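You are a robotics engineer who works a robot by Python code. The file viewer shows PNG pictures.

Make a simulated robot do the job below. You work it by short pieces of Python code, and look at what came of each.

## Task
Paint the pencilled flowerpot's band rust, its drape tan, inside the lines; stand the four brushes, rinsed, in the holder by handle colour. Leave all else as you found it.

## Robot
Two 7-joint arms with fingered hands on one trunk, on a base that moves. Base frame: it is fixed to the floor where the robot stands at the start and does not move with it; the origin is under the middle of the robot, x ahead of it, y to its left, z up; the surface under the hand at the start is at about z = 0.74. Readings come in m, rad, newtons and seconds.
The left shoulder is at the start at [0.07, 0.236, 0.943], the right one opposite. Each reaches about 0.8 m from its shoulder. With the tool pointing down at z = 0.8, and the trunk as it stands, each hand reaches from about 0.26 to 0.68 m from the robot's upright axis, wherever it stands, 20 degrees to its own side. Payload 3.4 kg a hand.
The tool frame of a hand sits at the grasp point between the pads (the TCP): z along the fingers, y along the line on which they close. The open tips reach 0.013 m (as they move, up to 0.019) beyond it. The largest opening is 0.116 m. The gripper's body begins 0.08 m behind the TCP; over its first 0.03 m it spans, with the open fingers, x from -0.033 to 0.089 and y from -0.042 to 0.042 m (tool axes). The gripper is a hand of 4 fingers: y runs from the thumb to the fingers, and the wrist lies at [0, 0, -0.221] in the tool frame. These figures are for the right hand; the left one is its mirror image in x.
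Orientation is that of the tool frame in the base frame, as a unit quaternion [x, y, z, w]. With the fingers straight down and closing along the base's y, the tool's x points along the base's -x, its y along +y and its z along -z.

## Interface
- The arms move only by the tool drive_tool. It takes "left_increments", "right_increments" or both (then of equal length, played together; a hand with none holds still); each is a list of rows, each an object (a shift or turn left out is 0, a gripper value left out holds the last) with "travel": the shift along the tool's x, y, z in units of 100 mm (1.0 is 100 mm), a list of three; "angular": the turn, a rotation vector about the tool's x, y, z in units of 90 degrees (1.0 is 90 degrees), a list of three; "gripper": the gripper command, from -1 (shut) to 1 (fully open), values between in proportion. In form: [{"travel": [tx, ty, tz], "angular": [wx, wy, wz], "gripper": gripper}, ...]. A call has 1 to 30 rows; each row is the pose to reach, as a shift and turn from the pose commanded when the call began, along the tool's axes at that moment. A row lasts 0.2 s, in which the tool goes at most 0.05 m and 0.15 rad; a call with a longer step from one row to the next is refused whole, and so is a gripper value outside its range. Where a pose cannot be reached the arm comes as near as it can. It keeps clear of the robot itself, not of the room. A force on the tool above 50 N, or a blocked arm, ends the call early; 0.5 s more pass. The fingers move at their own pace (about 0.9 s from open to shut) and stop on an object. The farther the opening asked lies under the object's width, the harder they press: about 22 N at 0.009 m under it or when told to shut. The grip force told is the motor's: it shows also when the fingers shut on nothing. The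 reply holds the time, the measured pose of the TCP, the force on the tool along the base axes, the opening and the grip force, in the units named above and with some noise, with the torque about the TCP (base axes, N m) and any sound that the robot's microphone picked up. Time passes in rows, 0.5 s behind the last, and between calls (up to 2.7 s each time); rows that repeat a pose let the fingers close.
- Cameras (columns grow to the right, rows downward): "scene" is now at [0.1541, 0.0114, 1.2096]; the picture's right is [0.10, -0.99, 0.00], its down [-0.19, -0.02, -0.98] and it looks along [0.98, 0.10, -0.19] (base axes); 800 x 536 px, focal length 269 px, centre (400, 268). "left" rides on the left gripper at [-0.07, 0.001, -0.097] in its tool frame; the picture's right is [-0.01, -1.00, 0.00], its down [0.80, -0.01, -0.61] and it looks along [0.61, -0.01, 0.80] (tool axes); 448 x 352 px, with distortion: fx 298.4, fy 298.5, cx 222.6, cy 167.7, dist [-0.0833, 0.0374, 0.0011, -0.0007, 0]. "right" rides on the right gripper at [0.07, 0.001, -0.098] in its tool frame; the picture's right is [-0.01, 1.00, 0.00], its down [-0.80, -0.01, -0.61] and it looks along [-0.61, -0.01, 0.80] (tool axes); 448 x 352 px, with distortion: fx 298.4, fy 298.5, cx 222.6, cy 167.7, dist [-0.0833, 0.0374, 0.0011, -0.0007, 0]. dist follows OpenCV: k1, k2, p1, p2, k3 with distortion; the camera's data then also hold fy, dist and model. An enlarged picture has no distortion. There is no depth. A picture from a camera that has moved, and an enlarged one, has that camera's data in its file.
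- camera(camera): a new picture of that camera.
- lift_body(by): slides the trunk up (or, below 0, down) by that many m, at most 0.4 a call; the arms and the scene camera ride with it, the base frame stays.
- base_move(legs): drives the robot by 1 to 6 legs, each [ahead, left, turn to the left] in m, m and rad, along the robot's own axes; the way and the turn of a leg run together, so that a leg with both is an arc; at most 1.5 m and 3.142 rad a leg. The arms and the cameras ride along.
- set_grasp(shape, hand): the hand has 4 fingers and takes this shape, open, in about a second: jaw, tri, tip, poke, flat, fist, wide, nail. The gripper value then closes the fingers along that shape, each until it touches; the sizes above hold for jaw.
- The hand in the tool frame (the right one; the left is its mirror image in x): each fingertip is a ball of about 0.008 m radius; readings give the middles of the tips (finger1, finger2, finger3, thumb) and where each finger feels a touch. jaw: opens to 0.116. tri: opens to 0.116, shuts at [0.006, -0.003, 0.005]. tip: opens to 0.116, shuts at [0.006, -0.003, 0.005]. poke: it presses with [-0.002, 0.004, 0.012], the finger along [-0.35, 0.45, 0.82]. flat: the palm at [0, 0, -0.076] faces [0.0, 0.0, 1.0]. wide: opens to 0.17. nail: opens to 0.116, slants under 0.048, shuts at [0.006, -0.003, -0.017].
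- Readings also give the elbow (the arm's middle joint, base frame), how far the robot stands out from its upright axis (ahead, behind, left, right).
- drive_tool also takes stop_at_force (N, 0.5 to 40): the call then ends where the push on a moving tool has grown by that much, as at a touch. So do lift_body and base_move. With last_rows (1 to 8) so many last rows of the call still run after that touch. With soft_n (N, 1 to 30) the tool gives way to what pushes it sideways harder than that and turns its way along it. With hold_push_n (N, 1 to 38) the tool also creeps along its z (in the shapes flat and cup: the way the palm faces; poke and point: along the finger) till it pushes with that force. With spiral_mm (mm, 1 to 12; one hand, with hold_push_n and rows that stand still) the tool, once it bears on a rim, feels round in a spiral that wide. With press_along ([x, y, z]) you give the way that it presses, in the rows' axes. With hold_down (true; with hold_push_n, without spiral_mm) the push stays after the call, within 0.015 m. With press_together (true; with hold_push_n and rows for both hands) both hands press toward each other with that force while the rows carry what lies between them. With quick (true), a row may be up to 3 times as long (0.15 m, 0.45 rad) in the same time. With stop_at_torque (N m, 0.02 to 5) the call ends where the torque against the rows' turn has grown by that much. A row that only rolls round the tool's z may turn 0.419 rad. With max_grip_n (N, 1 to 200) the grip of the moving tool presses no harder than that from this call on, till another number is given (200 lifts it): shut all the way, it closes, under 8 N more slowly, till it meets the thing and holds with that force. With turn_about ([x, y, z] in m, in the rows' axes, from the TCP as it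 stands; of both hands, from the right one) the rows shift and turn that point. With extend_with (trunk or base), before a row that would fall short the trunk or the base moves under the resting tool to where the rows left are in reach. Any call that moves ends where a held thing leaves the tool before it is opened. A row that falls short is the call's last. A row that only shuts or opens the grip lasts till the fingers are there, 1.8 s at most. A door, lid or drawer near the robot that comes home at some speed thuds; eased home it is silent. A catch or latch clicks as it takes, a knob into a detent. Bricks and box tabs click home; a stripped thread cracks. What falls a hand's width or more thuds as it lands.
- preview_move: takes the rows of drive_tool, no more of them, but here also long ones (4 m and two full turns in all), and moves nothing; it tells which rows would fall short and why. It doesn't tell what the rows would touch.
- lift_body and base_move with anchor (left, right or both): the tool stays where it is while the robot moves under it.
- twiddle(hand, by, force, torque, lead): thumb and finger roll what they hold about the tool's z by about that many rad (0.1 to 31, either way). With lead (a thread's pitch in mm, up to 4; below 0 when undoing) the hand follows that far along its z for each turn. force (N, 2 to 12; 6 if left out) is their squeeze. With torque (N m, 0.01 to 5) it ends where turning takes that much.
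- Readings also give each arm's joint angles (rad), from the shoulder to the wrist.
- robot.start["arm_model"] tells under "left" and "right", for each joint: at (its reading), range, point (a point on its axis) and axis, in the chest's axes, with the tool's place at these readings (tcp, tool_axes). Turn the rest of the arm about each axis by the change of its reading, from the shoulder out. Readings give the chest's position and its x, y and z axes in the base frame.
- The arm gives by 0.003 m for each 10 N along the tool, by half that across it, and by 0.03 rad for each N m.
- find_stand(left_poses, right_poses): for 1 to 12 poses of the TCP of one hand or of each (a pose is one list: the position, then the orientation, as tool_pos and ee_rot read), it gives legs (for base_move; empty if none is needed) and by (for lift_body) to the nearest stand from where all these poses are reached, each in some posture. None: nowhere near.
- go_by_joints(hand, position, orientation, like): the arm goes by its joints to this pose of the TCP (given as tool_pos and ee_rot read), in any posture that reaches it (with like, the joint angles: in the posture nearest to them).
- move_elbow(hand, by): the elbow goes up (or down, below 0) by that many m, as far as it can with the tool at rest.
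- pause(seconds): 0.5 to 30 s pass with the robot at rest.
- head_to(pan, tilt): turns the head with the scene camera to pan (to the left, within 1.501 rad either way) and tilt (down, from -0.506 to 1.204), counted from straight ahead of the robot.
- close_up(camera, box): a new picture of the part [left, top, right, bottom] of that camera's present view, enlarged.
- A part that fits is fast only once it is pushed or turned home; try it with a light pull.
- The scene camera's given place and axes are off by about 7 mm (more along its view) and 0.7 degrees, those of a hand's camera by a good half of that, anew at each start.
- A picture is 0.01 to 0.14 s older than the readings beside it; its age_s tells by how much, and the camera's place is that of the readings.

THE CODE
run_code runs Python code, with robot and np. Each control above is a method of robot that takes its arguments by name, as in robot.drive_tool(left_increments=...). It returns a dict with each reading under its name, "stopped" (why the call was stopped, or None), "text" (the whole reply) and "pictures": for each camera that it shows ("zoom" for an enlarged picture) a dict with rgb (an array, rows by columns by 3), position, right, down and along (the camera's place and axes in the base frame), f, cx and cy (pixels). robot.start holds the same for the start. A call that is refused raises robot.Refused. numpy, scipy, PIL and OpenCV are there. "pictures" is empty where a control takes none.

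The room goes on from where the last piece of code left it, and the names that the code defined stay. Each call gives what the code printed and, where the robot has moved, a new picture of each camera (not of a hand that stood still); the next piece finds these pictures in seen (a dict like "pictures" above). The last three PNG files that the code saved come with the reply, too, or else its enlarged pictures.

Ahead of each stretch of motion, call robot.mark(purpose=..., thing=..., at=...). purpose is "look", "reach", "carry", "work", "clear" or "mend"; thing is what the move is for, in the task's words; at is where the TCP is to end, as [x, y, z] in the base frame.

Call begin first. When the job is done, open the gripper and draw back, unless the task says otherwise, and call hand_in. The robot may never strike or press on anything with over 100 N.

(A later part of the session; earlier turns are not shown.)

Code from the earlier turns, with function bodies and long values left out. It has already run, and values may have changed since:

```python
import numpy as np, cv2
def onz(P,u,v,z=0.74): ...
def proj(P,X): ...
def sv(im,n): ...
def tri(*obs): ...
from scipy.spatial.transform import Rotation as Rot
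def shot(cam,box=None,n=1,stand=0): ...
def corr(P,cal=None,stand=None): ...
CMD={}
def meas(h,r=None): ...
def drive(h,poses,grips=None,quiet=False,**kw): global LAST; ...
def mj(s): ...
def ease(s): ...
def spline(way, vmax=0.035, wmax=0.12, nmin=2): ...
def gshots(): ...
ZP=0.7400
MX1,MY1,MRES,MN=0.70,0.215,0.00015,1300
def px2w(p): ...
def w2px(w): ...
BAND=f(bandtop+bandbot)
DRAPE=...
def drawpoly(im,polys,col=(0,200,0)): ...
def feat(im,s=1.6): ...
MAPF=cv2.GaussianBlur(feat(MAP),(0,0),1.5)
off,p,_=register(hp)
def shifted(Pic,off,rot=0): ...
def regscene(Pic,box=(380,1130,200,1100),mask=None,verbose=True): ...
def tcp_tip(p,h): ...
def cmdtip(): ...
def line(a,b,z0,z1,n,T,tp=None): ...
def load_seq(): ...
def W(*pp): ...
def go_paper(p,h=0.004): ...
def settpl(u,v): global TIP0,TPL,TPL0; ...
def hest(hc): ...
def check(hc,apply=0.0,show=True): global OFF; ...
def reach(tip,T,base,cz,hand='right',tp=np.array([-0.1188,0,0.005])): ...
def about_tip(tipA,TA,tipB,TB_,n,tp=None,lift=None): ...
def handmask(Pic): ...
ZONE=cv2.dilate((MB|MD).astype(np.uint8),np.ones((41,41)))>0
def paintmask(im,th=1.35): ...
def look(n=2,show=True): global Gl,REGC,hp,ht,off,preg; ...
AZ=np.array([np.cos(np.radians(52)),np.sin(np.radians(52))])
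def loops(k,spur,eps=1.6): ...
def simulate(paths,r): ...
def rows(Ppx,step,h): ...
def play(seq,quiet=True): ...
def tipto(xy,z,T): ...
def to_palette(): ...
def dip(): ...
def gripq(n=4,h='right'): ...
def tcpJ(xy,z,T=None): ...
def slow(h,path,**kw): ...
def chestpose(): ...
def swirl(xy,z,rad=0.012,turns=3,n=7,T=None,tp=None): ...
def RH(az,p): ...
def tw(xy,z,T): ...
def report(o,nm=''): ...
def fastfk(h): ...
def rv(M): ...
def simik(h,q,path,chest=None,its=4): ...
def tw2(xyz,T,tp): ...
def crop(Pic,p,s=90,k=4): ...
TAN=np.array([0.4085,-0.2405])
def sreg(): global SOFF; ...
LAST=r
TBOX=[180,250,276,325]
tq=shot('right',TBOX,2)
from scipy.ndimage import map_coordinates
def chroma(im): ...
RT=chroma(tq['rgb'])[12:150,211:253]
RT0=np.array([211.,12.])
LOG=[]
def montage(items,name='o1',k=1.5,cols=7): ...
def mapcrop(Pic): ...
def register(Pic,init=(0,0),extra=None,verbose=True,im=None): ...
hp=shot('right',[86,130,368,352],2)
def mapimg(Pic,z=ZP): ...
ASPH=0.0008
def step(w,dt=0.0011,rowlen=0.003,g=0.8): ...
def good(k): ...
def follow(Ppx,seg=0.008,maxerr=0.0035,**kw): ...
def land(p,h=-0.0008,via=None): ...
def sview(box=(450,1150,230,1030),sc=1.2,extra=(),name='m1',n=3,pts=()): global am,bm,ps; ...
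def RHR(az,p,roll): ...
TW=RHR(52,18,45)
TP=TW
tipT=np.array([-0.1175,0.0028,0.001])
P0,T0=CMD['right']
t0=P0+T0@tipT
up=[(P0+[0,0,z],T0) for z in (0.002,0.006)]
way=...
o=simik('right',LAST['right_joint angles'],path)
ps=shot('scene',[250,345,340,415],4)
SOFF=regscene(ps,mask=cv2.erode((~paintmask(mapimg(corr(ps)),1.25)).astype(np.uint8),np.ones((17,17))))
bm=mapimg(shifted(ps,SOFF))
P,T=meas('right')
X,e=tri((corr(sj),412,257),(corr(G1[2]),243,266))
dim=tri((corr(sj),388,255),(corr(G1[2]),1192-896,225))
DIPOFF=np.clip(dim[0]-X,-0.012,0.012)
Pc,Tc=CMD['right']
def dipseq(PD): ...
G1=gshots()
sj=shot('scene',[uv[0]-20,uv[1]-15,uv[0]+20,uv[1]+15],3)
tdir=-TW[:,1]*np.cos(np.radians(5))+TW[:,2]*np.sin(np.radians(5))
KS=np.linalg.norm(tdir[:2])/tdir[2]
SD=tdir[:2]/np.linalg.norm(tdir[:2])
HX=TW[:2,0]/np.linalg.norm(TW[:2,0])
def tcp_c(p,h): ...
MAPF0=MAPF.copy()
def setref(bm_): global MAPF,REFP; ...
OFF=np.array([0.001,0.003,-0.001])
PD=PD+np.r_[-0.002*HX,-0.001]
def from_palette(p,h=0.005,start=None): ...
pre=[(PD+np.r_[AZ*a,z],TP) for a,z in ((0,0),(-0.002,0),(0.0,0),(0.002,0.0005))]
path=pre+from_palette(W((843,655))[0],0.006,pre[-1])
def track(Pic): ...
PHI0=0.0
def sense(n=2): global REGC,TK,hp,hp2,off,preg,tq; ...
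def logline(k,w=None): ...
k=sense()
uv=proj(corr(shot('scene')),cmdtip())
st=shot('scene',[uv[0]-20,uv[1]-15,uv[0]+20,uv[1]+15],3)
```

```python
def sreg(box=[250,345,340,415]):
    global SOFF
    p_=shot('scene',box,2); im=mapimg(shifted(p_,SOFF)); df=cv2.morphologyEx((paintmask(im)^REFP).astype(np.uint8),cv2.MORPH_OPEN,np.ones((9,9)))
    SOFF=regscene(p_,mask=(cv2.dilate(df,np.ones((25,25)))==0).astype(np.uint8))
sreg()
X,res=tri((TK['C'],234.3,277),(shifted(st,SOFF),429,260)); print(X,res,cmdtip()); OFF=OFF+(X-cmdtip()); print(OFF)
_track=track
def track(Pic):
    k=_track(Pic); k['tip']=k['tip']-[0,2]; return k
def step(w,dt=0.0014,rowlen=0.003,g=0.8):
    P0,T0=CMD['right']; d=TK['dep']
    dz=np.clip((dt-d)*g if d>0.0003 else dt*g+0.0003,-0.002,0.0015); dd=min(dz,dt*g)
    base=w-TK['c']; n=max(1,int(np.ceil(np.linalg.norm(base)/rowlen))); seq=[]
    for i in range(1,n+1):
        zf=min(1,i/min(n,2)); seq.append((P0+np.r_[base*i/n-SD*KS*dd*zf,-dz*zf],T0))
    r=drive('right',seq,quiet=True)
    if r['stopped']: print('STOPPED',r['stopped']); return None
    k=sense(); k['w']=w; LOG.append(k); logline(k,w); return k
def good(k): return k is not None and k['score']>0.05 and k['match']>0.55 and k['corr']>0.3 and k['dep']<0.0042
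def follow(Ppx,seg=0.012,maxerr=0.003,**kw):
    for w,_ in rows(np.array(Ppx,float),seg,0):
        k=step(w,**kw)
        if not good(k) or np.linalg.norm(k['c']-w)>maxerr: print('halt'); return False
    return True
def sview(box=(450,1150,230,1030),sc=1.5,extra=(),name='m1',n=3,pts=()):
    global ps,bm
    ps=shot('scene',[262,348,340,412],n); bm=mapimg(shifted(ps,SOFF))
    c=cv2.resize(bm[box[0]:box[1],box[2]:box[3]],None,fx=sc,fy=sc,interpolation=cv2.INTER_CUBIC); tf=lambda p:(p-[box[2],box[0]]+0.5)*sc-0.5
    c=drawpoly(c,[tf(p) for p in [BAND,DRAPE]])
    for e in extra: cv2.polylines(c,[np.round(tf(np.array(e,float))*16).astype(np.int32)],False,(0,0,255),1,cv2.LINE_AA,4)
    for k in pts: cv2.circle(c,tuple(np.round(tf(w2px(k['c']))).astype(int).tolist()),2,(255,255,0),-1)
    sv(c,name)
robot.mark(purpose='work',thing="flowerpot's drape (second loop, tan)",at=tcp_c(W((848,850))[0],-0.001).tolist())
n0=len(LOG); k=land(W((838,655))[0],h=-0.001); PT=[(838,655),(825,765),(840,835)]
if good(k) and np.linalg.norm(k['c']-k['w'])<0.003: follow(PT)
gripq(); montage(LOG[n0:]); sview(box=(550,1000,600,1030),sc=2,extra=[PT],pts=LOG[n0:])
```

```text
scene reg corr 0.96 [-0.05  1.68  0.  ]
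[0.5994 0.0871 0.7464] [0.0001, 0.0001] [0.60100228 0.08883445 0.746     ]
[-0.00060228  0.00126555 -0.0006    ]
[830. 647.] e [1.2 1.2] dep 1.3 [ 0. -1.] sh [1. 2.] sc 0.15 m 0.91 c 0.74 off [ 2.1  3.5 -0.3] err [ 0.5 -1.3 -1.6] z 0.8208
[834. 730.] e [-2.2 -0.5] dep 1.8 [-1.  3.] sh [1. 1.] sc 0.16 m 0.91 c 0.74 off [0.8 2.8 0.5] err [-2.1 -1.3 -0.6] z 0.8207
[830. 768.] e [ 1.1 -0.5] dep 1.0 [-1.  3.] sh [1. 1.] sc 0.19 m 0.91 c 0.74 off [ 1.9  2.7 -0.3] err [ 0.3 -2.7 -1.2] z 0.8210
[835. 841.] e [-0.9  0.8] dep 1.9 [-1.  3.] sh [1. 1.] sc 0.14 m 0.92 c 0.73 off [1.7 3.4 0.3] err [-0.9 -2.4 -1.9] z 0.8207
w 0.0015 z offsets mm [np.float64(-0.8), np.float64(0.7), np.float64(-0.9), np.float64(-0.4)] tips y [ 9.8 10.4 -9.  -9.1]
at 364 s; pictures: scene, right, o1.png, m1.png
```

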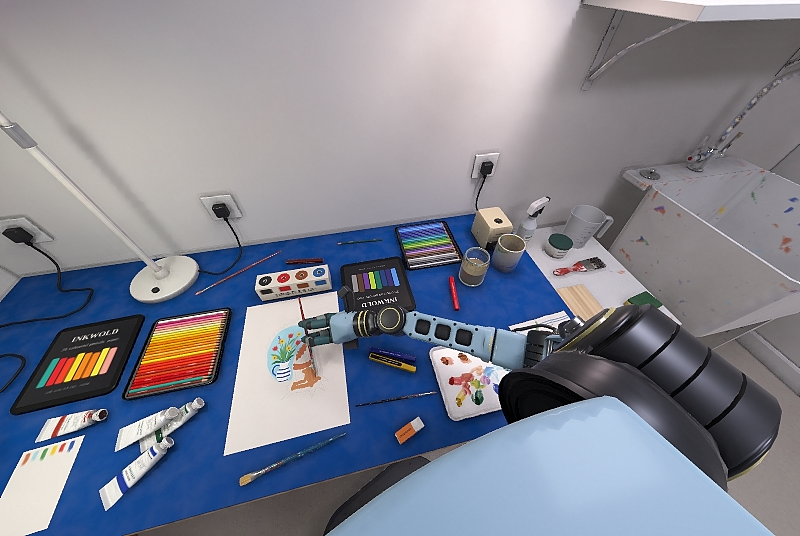

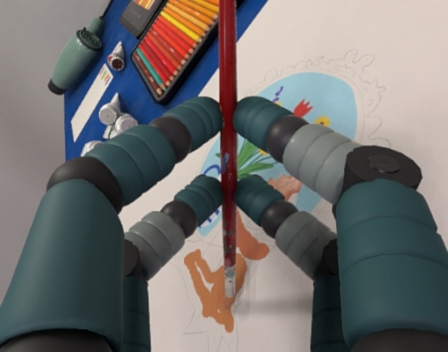

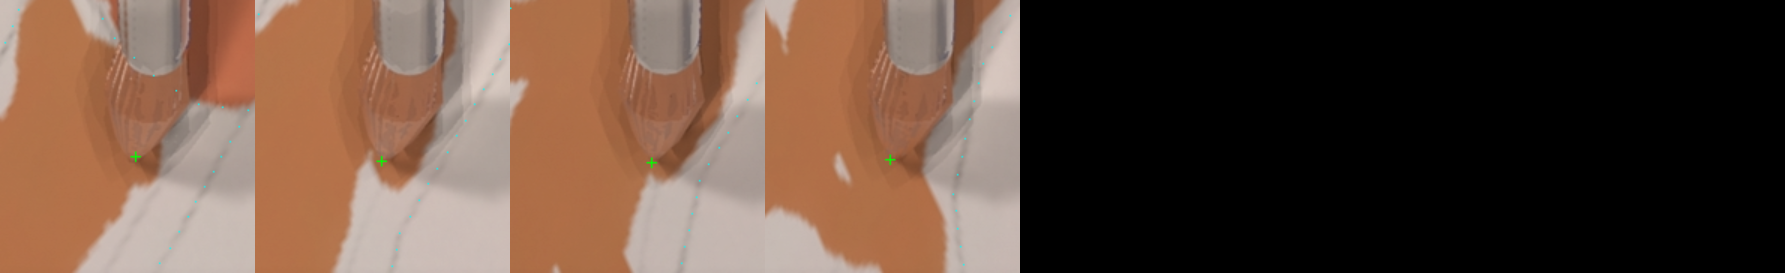

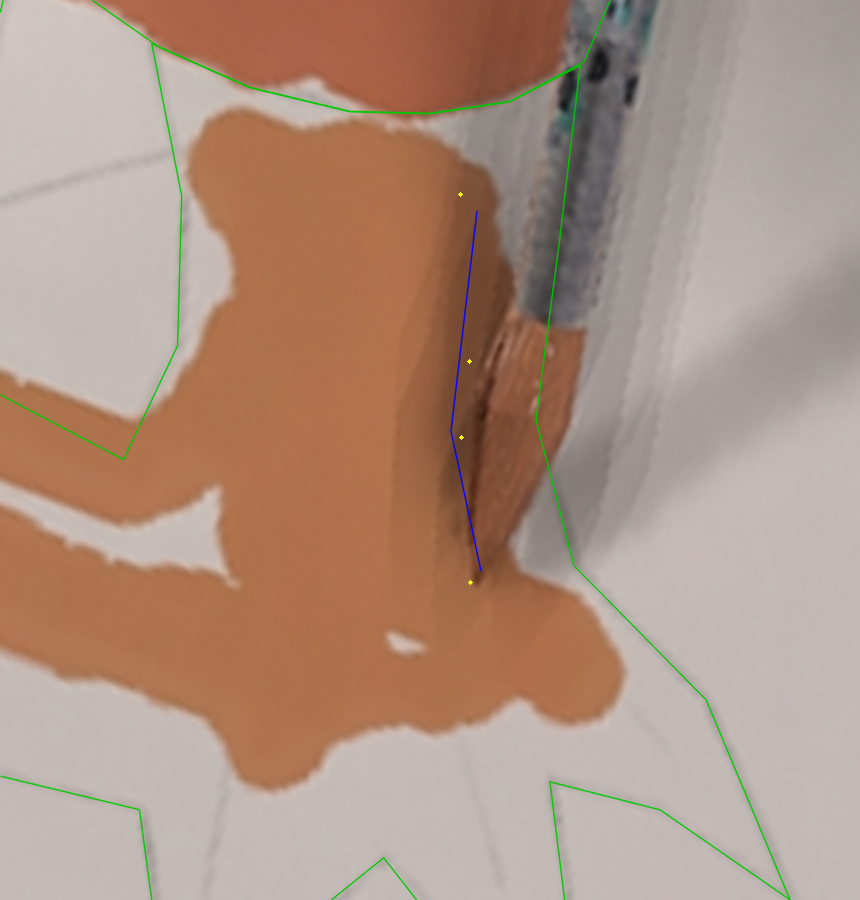

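```python
for k in LOG[n0+1:n0+3]:
    im=k['crop']; sv(cv2.resize(im,None,fx=5,fy=5,interpolation=cv2.INTER_CUBIC),'o%d'%(1+LOG[n0+1:n0+3].index(k) if False else (1 if k is LOG[n0+1] else 2)))
    Q=dict(k['C']); full=np.zeros((352,448,3),np.uint8); full[170:352,130:300]=im; Q['rgb']=full; m=mapimg(Q); c=w2px(k['xy']); x0,y0=int(c[0])-50,int(c[1])-50
    t=cv2.resize(m[y0:y0+100,x0:x0+100],None,fx=7,fy=7,interpolation=cv2.INTER_CUBIC)
    cc=((w2px(k['xy']+0.0016*HX)-[x0,y0]+0.5)*7).astype(int); cv2.circle(t,tuple(cc.tolist()),int(2.7/0.15*7),(0,0,255),1); cv2.circle(t,tuple(cc.tolist()),3,(0,0,255),-1)
    sv(t,'o1' if k is LOG[n0+1] else 'o2')
```

```text
at 364 s; pictures: o1.png, o2.png
```

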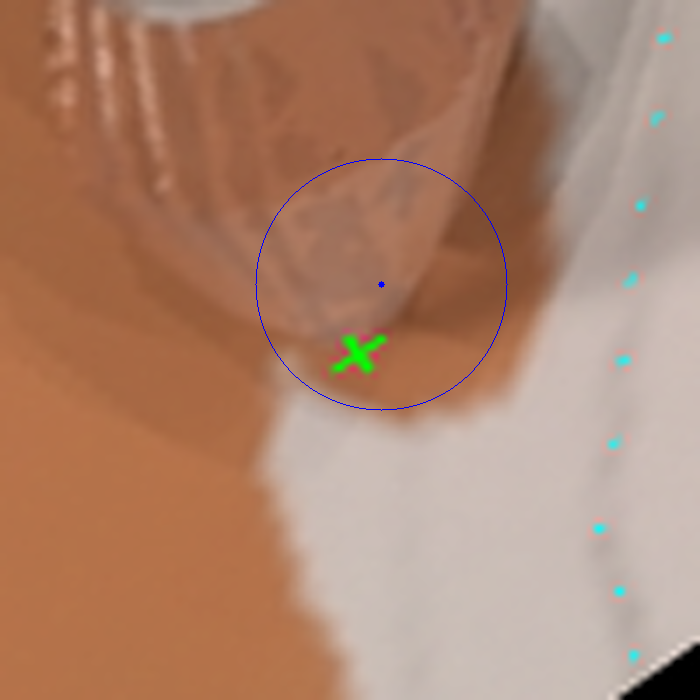

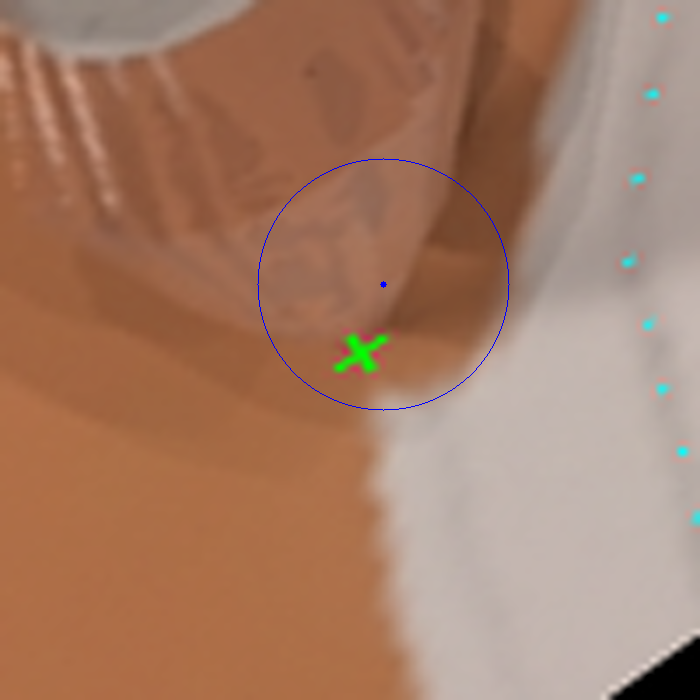

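```python
CO=0.0016*HX+np.array([0,-0.0003]); ASPH=0.0
_sense=sense
def sense(n=2):
    k=_sense(n); k['c']=k['xy']+CO; return k
def tcp_c(p,h): return tcp_tip(np.asarray(p)[:2]-0.0010*HX-SD*KS*max(0,-h),h)
TK['c']=TK['xy']+CO
def piece(pts,dt=0.0014,g=0.65,gz=0.6):
    # pts: desired paint centres, one a row; TK holds the last measure and its aim
    global OFF
    P0,T0=CMD['right']; d=TK['dep']; w0=TK['w']
    dz=np.clip((dt-d)*gz if d>0.0003 else dt*gz+0.0004,-0.002,0.0015); dd=min(dz,dt*gz); e=(w0-TK['c'])*g; n=len(pts); seq=[]
    for i,p in enumerate(pts):
        zf=min(1,(i+1)/min(n,2)); seq.append((P0+np.r_[p-w0+(e-SD*KS*dd)*zf,-dz*zf],T0))
    r=drive('right',seq,quiet=True)
    if r['stopped']: print('STOPPED',r['stopped']); return None
    k=sense(); k['w']=pts[-1]; LOG.append(k); logline(k,k['w'])
    if k['dep']>0.0003: OFF=OFF+0.5*((tcp_c(k['c'],-k['dep'])-k['cmd']))
    return k
def follow(Ppx,nrow=4,rowlen=0.003,maxerr=0.003,brk=True,**kw):
    R=[p for p,_ in rows(np.array(Ppx,float),rowlen,0)]; A=np.array([TK['w']]+R); cuts=[0]
    for i in range(1,len(R)):
        a=A[i]-A[i-1]; b_=A[i+1]-A[i]
        if brk and a@b_<np.cos(np.radians(48))*np.linalg.norm(a)*np.linalg.norm(b_): cuts.append(i)
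    cuts.append(len(R))
    for i,j in zip(cuts[:-1],cuts[1:]):
        for idx in np.array_split(np.arange(i,j),int(np.ceil((j-i)/nrow))):
            k=piece([R[m] for m in idx],**kw)
            if not good(k) or np.linalg.norm(k['c']-k['w'])>maxerr: print('halt'); return False
    return True
PT=[(840,835),(803,870),(850,900),(828,935),(838,975),(815,942),(790,934),(765,941),(721,982),(712,938),(690,914),(604,892),(546,854),(452,819),(400,831),(433,795),(443,750),(500,731),(530,692)]
print(np.linalg.norm(np.diff(np.array(PT),axis=0),axis=1).sum()*0.15)
robot.mark(purpose='work',thing="flowerpot's drape (second loop, tan)",at=tcp_c(W(PT[-1])[0],-0.001).tolist())
n0=len(LOG); follow(PT,nrow=8,rowlen=0.0032,brk=False,maxerr=0.004,dt=0.0017)
gripq(); montage(LOG[n0:]); sview(extra=[PT],pts=LOG[n0:])
```

```text
140.29606732636532
[832. 926.] e [ 1.3 -0.6] dep 1.3 [1. 0.] sh [1. 2.] sc 0.17 m 0.91 c 0.71 off [ 2.   2.8 -1.5] err [-0.3 -1.9 -0.9] z 0.8208
[755. 951.] e [ 0.8 -1. ] dep 0.9 [ 1. -1.] sh [1. 2.] sc 0.16 m 0.86 c 0.69 off [ 2.8  3.1 -0.4] err [-0.2 -2.5  0.5] z 0.8206
[640. 903.] e [-0.1  0.9] dep 2.1 [ 1. -1.] sh [1. 2.] sc 0.19 m 0.84 c 0.74 off [ 2.1  3.2 -0.9] err [-1.5 -0.  -2.2] z 0.8201
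[512. 833.] e [ 0.5 -2. ] dep 1.3 [1. 1.] sh [3. 4.] sc 0.16 m 0.88 c 0.75 off [ 2.4  2.7 -0.3] err [ 0.5 -2.9 -0.1] z 0.8203
[438. 784.] e [ 0.5 -0.5] dep 1.2 [0. 0.] sh [3. 4.] sc 0.13 m 0.89 c 0.78 off [1.6 4.1 0. ] err [-0.1 -1.5  0.4] z 0.8201
[522. 686.] e [0.9 1.2] dep 1.4 [ 0. -2.] sh [0. 2.] sc 0.15 m 0.90 c 0.75 off [ 1.6  3.1 -0.3] err [ 0.1 -0.6 -0.3] z 0.8198
w 0.0028 z offsets mm [np.float64(0.2), np.float64(0.4), np.float64(0.9), np.float64(0.3)] tips y [ 9.9  9.9 -8.8 -8.1]
at 376 s; pictures: scene, right, o1.png, m1.png
```

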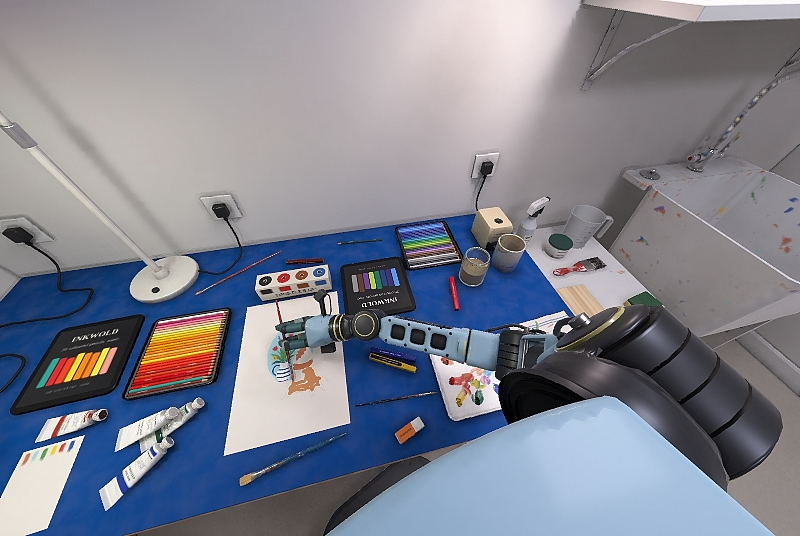

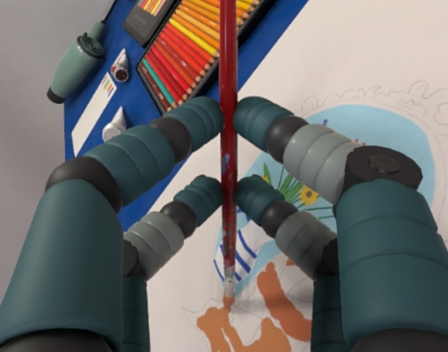

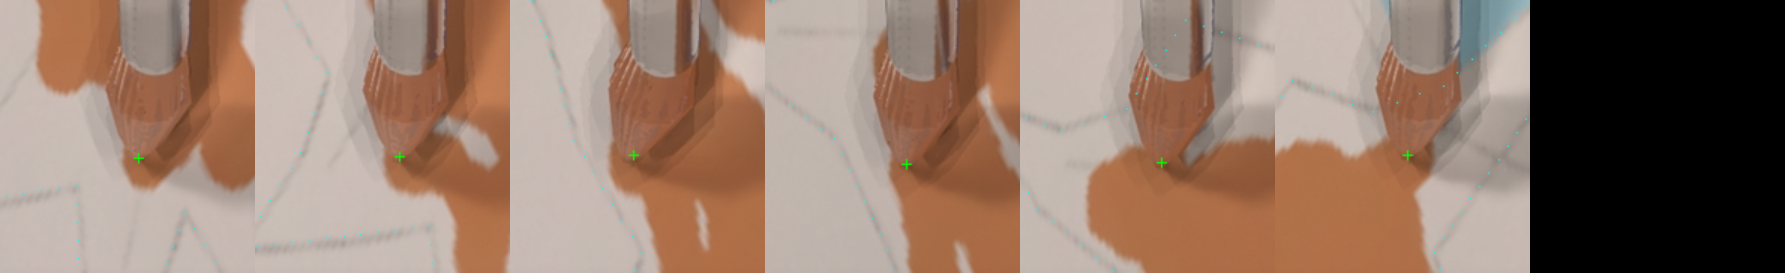

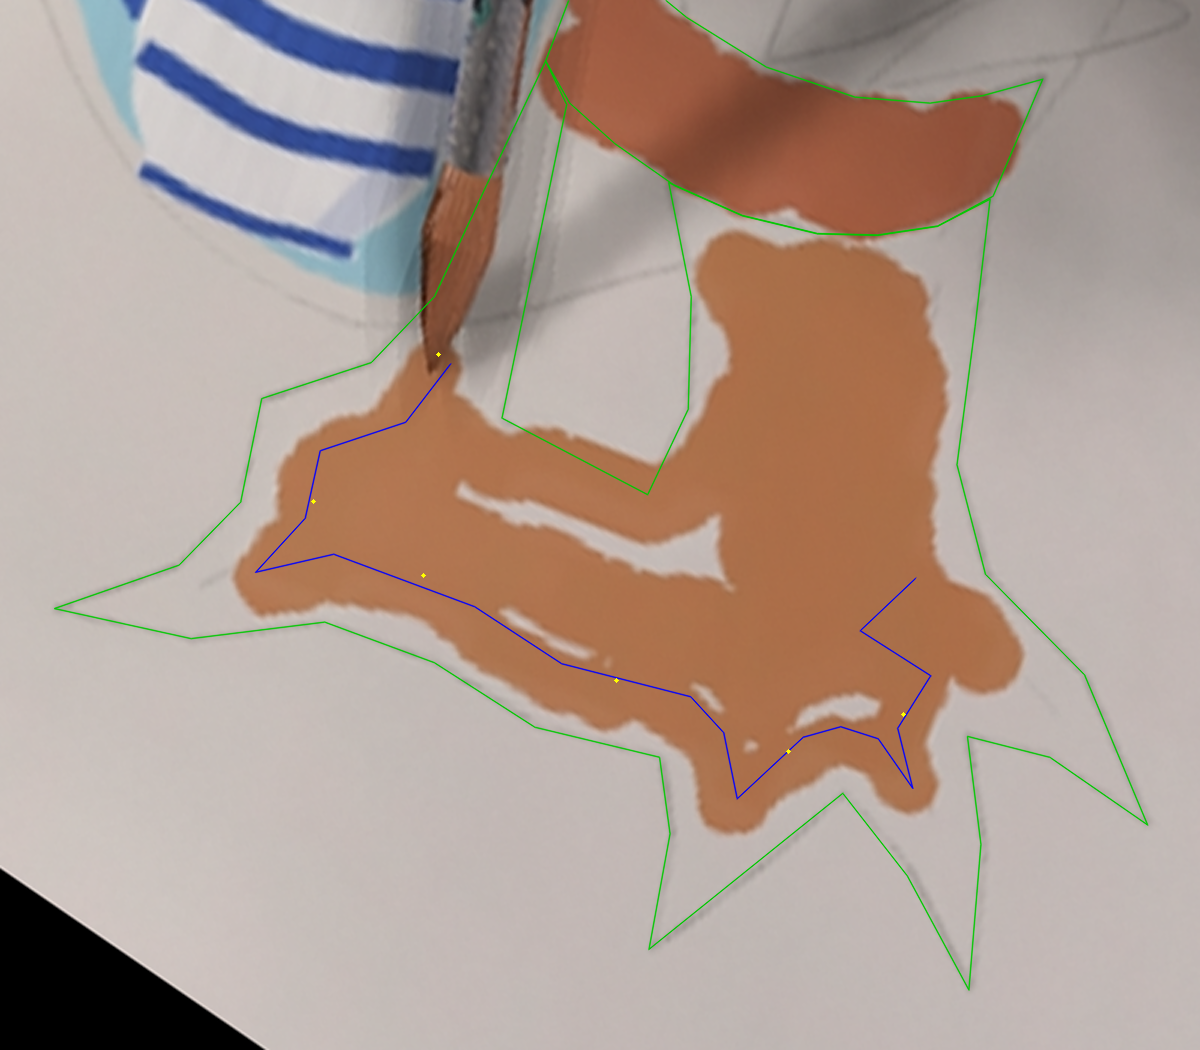

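```python
def hopland(p,lead=None,h=-0.0009,H=0.003):
    # lift, hop and land on p, coming in along lead
    P0,T0=CMD['right']; d=max(TK['dep'],0); lead=np.zeros(2) if lead is None else np.array(lead)/np.linalg.norm(lead)
    up=[(P0+np.r_[SD*KS*d,d+0.0005],T0),(P0+np.r_[SD*KS*d,d+H],T0)]
    Pa=tcp_c(p-lead*0.003,H); n=int(np.ceil(np.linalg.norm(Pa-up[-1][0])/0.012))
    mid=[(up[-1][0]+(Pa-up[-1][0])*ease(i/n)+[0,0,0.001*np.sin(np.pi*i/n)],TW) for i in range(1,n+1)]
    r=drive('right',up+mid+[(tcp_c(p-lead*0.0015,0.0007),TW),(tcp_c(p,h),TW)],quiet=True)
    k=sense(); k['w']=p; LOG.append(k); logline(k,p); return k
def stroke2(Ppx,maxerr=0.003,**kw):
    Pw=W(*Ppx); k=hopland(Pw[0],Pw[1]-Pw[0])
    if not good(k) or np.linalg.norm(k['c']-k['w'])>maxerr+0.0005: print('halt'); return False
    return follow(Ppx,maxerr=maxerr,**kw)
PT=[(540,775),(600,797),(665,820),(705,815)]
robot.mark(purpose='work',thing="flowerpot's drape (gap under the pot, tan)",at=tcp_c(W(PT[-1])[0],-0.001).tolist())
n0=len(LOG); stroke2(PT,nrow=5,brk=False,dt=0.0017); gripq(); montage(LOG[n0:]); sview(extra=[PT],pts=LOG[n0:])
```

```text
[547. 783.] e [-1.2 -1. ] dep 1.0 [ 0. -1.] sh [-2.  5.] sc 0.16 m 0.89 c 0.75 off [2.2 3.6 0.1] err [-0.9 -2.6 -0.4] z 0.8204
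[621. 811.] e [-0.5  1.4] dep 1.6 [ 0. -3.] sh [-3.  6.] sc 0.15 m 0.88 c 0.68 off [ 2.1  2.7 -0.1] err [-0.3 -1.8 -1.8] z 0.8200
[700. 826.] e [-1.7  0.8] dep 1.7 [0. 3.] sh [-3.  6.] sc 0.16 m 0.86 c 0.69 off [2.3 3.5 0.2] err [-1.7 -1.1 -1.7] z 0.8199
w 0.0035 z offsets mm [np.float64(-0.3), np.float64(-0.3), np.float64(1.2), np.float64(-0.6)] tips y [ 9.9  9.9 -8.8 -9.4]
at 380 s; pictures: scene, right, o1.png, m1.png
```

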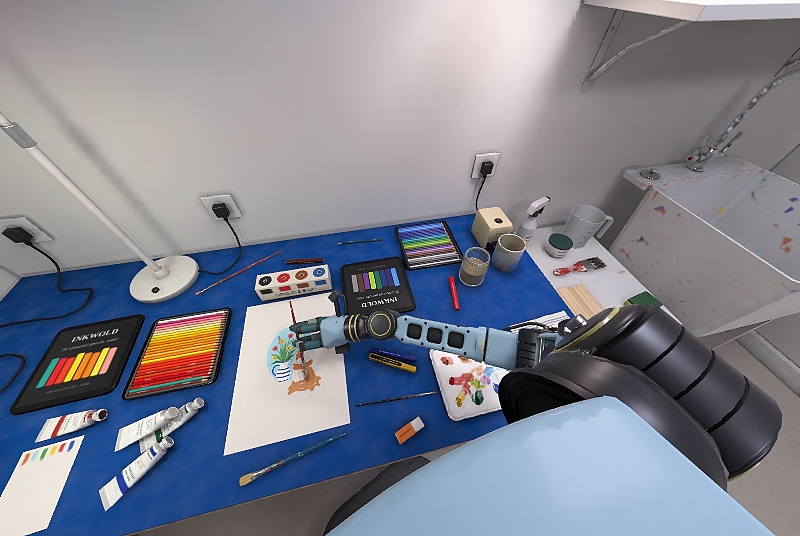

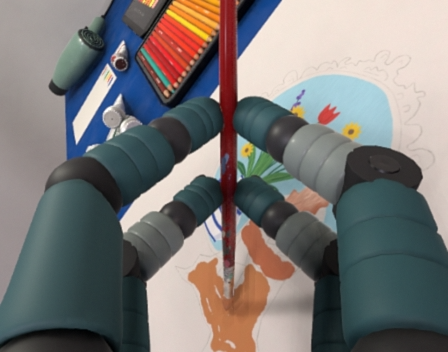

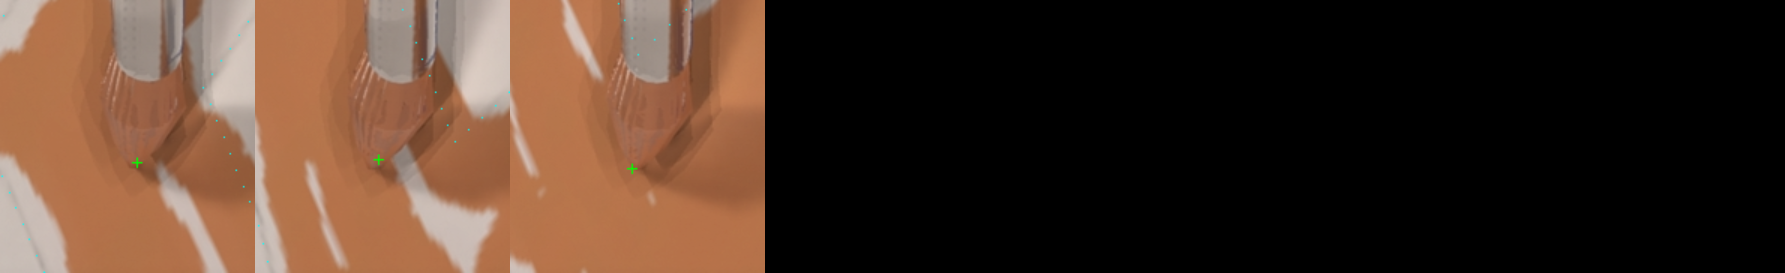

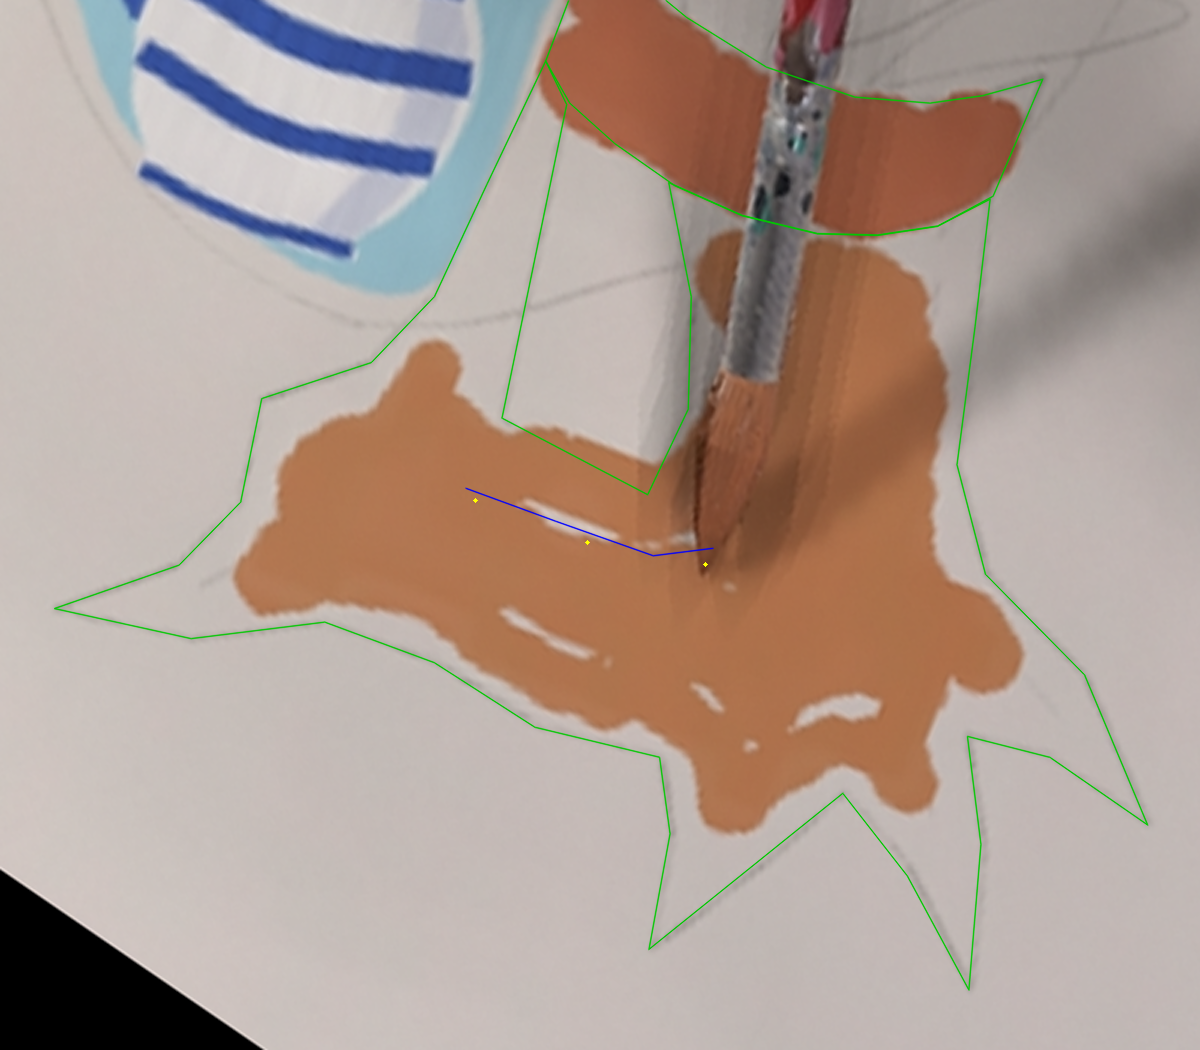

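```python
dCO=np.array([0,-0.0006])-CO; CO=CO+dCO; TK['c']=TK['xy']+CO; TK['w']=TK['c'].copy()
OFF=OFF+np.r_[dCO,0]
PT=[tuple(w2px(TK['c'])),(688,811),(640,808),(582,785)]
n0=len(LOG); follow(PT,nrow=8,brk=False,dt=0.0016); gripq(); sview(extra=[PT],pts=LOG[n0:])
```

```text
[593. 771.] e [ 2.1 -1.7] dep 0.9 [ 0. -1.] sh [-3.  6.] sc 0.12 m 0.89 c 0.72 off [0.9 3.  0. ] err [-1.1 -1.3 -0.3] z 0.8200
w 0.0035 z offsets mm [np.float64(-0.2), np.float64(-0.1), np.float64(0.5), np.float64(0.1)] tips y [ 9.9  9.9 -8.8 -9.4]
at 382 s; pictures: scene, right, m1.png
```

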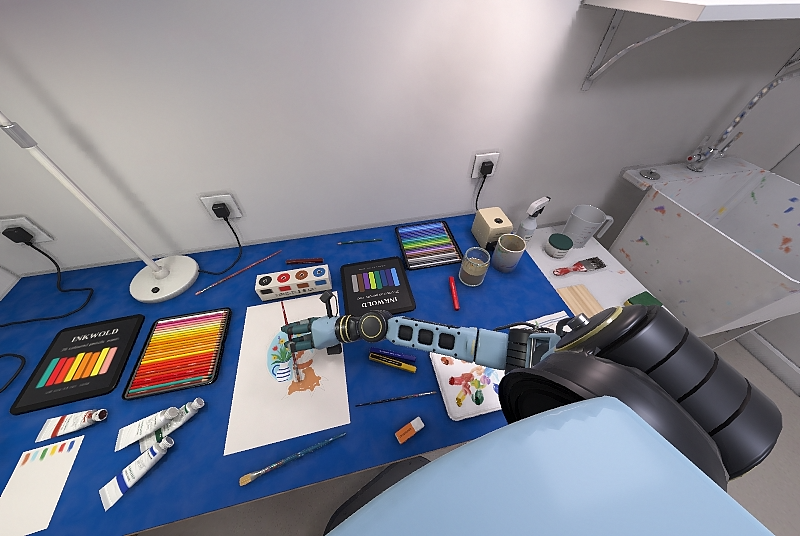

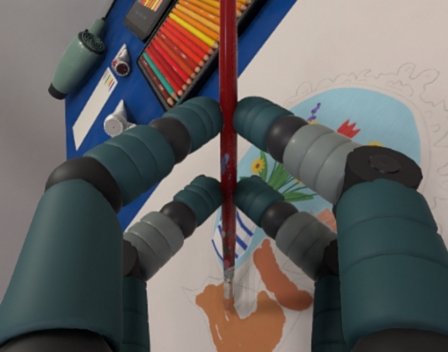

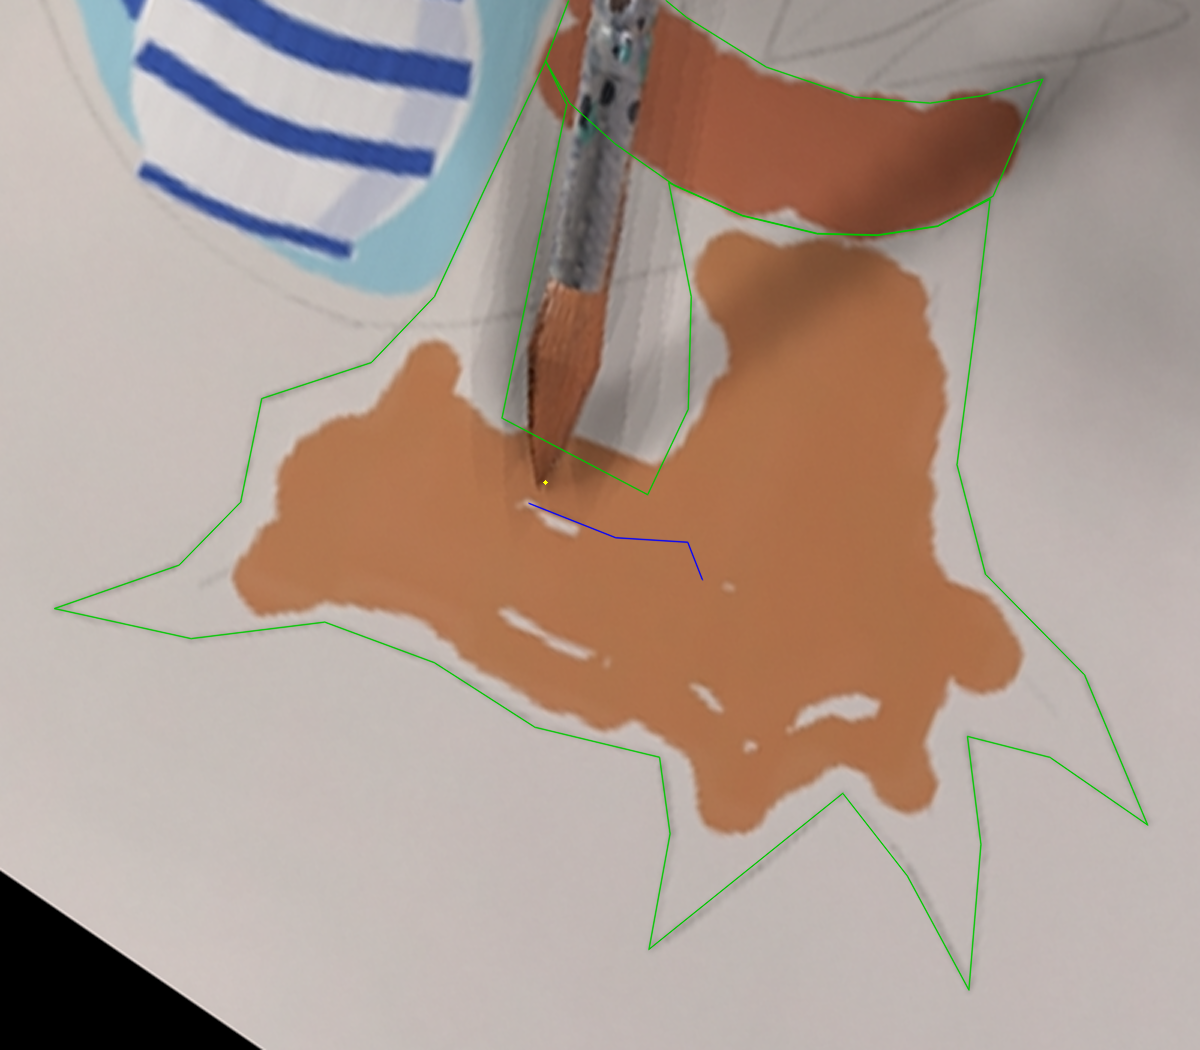

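```python
import inspect
print(PD,AZ,KS,SD,HX,OFF,CO)
sview()
```

```text
[ 0.49004049 -0.27115758  0.83021059] [0.61566148 0.78801075] 1.1910610787951283 [-0.48316918  0.87552701] [ 0.93465226 -0.35556314] [-1.50085623e-03  1.37318606e-03  2.45334120e-05] [ 0.     -0.0006]
at 382 s; pictures: m1.png
```

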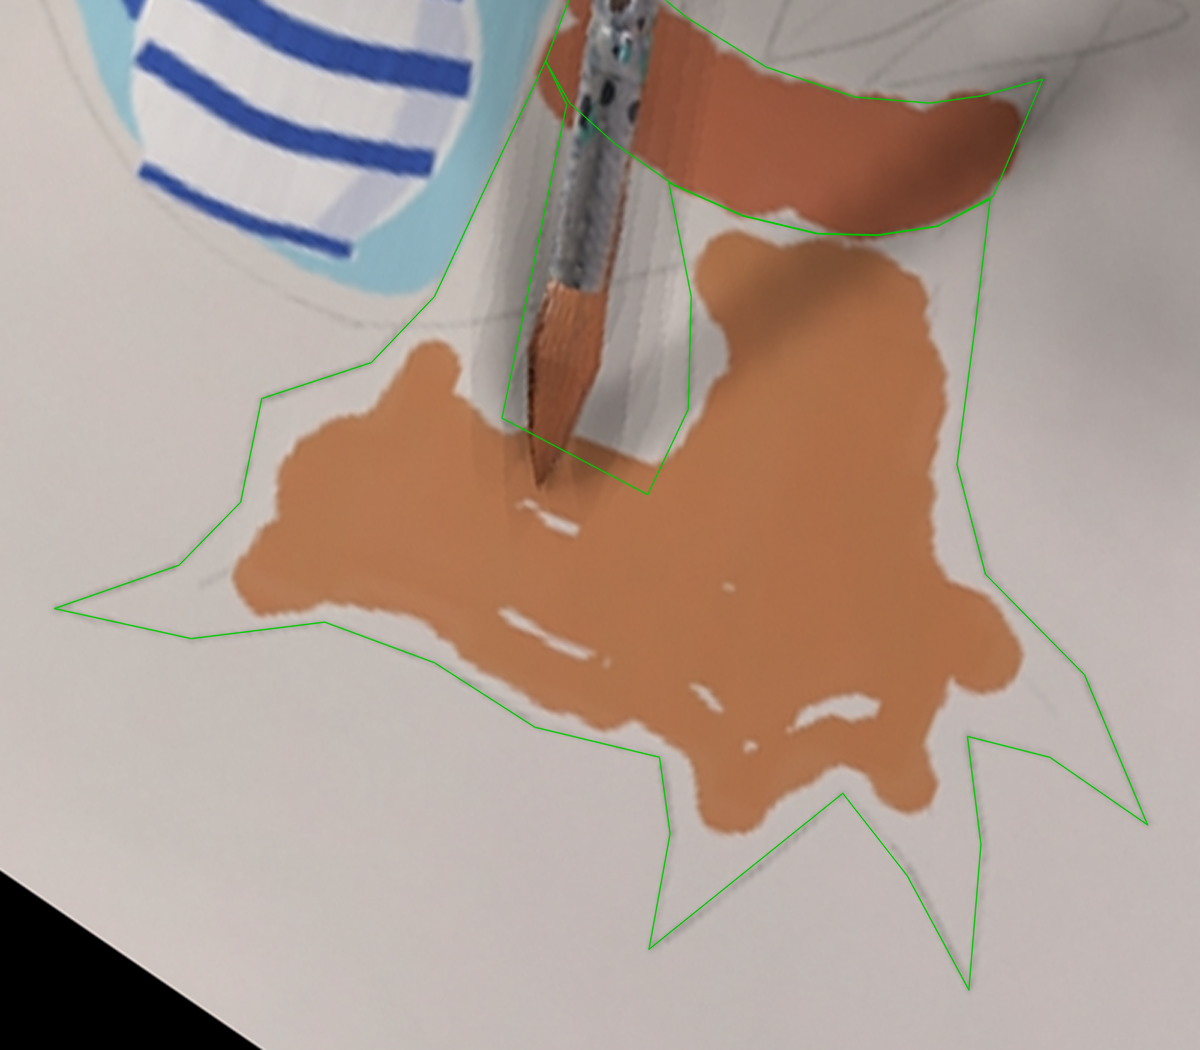

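```python
import linecache
ks=sorted([k for k in linecache.cache if str(k).startswith('code') or 'code' in str(k)[:8]],key=lambda s:int(''.join(c for c in s if c.isdigit()) or 0))
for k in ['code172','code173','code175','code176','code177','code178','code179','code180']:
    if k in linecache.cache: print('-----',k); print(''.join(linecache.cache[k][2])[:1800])
gripq(); print(CMD['right'][0],meas('right')[0])
```

```text
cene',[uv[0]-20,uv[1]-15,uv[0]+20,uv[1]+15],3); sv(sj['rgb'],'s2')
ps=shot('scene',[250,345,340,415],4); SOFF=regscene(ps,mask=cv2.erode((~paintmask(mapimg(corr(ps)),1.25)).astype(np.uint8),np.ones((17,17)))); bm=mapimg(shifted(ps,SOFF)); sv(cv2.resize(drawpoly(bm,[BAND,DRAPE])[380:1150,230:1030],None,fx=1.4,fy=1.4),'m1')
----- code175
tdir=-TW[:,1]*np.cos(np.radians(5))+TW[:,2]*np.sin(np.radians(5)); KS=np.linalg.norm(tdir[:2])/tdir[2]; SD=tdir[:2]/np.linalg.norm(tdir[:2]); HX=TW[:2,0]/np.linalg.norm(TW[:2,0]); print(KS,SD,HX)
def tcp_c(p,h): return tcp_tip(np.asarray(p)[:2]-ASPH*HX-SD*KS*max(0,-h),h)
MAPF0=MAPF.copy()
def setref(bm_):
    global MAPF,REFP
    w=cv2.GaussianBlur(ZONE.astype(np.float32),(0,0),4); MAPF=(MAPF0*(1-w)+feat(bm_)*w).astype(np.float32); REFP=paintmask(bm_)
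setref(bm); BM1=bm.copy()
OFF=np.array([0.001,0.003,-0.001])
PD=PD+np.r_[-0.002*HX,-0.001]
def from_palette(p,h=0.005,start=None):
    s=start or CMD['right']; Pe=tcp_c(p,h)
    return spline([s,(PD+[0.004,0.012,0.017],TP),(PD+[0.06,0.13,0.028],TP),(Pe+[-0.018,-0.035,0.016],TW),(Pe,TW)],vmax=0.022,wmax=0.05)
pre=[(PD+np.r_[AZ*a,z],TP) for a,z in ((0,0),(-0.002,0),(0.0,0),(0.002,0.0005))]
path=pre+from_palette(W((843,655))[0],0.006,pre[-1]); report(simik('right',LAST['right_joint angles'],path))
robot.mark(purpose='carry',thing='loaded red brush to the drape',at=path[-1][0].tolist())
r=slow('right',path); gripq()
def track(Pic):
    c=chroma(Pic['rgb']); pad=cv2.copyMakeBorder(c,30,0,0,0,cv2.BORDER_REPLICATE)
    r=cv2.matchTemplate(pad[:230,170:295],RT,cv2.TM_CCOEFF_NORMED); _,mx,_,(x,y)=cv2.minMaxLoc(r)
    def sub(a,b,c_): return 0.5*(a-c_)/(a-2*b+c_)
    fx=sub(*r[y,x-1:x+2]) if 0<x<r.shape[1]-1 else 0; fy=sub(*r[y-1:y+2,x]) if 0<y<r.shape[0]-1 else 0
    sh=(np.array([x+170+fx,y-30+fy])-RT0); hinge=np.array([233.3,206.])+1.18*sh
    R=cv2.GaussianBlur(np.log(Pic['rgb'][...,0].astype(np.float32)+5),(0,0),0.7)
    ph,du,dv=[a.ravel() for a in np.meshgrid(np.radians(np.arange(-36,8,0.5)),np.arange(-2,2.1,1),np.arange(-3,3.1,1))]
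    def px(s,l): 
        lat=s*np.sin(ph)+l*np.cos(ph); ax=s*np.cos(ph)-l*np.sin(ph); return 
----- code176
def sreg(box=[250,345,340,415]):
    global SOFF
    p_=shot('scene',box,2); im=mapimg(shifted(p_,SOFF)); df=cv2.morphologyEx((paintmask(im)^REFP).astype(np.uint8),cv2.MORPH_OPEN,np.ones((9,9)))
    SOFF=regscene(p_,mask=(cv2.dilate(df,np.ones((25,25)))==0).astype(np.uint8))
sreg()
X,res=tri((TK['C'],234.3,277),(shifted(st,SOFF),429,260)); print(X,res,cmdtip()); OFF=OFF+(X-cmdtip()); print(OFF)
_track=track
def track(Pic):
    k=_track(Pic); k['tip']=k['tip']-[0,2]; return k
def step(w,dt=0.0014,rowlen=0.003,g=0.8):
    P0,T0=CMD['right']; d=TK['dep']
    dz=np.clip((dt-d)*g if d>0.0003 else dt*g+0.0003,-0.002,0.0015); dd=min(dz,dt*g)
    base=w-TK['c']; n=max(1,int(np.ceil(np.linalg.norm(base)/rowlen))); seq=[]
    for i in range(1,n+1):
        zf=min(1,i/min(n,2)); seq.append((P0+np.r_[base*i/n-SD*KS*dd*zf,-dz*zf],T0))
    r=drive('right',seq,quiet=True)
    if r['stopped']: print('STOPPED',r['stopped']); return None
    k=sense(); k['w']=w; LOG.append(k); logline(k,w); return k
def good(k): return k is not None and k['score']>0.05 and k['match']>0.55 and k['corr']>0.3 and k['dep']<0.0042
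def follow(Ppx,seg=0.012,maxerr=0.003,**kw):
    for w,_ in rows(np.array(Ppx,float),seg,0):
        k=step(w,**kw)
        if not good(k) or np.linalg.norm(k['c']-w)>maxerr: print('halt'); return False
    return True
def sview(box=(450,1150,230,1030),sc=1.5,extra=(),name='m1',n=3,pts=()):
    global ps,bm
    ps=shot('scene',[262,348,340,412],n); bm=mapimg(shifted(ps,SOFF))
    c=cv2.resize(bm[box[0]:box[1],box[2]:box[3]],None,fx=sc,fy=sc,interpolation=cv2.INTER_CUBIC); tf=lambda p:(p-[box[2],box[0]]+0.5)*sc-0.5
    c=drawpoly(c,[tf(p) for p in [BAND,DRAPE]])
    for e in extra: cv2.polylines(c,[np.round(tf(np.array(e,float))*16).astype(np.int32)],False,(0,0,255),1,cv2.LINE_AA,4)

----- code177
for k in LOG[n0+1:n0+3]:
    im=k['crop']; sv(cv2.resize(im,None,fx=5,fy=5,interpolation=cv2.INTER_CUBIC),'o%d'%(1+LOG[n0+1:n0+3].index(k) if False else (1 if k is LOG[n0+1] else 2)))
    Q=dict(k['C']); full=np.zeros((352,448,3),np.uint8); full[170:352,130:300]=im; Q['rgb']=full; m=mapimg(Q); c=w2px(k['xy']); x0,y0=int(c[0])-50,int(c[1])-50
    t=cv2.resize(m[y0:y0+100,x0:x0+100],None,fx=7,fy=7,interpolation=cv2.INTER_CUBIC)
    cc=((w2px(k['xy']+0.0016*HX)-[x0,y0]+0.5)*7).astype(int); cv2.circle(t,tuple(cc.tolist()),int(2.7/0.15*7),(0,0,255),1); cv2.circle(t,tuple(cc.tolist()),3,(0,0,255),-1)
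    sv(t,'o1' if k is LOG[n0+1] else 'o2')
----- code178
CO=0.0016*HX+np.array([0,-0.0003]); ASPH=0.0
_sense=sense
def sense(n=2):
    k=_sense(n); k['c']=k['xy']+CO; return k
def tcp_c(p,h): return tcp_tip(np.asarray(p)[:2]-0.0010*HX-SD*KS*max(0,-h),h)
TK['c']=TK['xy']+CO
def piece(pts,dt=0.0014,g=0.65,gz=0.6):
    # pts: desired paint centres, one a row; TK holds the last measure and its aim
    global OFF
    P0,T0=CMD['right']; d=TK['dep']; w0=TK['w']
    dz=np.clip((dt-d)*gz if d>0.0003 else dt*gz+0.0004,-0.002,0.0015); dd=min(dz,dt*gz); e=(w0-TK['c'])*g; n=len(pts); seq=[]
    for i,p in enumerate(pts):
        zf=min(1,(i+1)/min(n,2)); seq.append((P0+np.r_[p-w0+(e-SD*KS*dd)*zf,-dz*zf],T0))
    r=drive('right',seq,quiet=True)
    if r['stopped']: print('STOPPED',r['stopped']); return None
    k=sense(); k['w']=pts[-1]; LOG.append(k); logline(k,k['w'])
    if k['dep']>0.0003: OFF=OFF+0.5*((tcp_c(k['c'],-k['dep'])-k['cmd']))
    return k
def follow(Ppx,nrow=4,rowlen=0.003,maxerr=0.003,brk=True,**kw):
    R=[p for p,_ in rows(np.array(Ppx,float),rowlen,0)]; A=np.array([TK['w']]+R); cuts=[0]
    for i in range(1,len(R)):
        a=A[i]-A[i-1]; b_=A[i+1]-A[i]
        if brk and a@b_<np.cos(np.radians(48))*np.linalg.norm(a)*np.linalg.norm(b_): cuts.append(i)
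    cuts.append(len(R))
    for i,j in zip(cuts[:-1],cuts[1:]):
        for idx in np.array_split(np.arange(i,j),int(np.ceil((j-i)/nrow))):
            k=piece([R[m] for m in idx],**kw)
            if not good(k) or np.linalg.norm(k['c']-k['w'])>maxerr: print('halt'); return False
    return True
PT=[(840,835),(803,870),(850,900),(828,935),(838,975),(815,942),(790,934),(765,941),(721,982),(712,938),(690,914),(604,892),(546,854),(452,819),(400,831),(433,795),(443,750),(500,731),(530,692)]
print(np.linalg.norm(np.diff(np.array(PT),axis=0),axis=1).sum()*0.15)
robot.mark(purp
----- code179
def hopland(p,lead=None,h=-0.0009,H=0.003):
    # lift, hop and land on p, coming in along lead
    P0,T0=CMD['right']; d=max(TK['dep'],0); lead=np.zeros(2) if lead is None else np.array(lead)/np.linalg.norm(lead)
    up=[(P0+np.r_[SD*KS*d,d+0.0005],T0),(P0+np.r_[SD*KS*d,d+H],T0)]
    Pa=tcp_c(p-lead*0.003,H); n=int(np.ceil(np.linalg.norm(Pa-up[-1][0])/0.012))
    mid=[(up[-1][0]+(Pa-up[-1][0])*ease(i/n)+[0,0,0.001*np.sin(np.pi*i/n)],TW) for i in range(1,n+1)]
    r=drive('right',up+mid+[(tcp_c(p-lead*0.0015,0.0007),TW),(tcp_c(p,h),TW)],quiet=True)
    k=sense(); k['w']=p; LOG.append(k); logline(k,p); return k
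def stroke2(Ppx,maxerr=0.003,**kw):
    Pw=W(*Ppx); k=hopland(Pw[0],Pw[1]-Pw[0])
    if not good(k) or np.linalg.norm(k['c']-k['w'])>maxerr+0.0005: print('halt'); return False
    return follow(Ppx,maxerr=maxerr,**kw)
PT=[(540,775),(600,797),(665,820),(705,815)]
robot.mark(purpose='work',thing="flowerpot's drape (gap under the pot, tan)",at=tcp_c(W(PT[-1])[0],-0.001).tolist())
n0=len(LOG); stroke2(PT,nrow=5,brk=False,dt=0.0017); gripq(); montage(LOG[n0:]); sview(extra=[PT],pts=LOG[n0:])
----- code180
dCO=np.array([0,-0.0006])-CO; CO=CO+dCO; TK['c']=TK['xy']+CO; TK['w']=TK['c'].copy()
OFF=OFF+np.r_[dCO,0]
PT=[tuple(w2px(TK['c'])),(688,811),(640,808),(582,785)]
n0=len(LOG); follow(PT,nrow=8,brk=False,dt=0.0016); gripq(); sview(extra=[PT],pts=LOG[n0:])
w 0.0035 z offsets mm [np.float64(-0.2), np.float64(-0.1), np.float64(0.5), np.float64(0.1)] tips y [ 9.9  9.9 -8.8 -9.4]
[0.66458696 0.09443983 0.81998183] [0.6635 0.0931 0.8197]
at 382 s; pictures: none, as the robot has not moved
```

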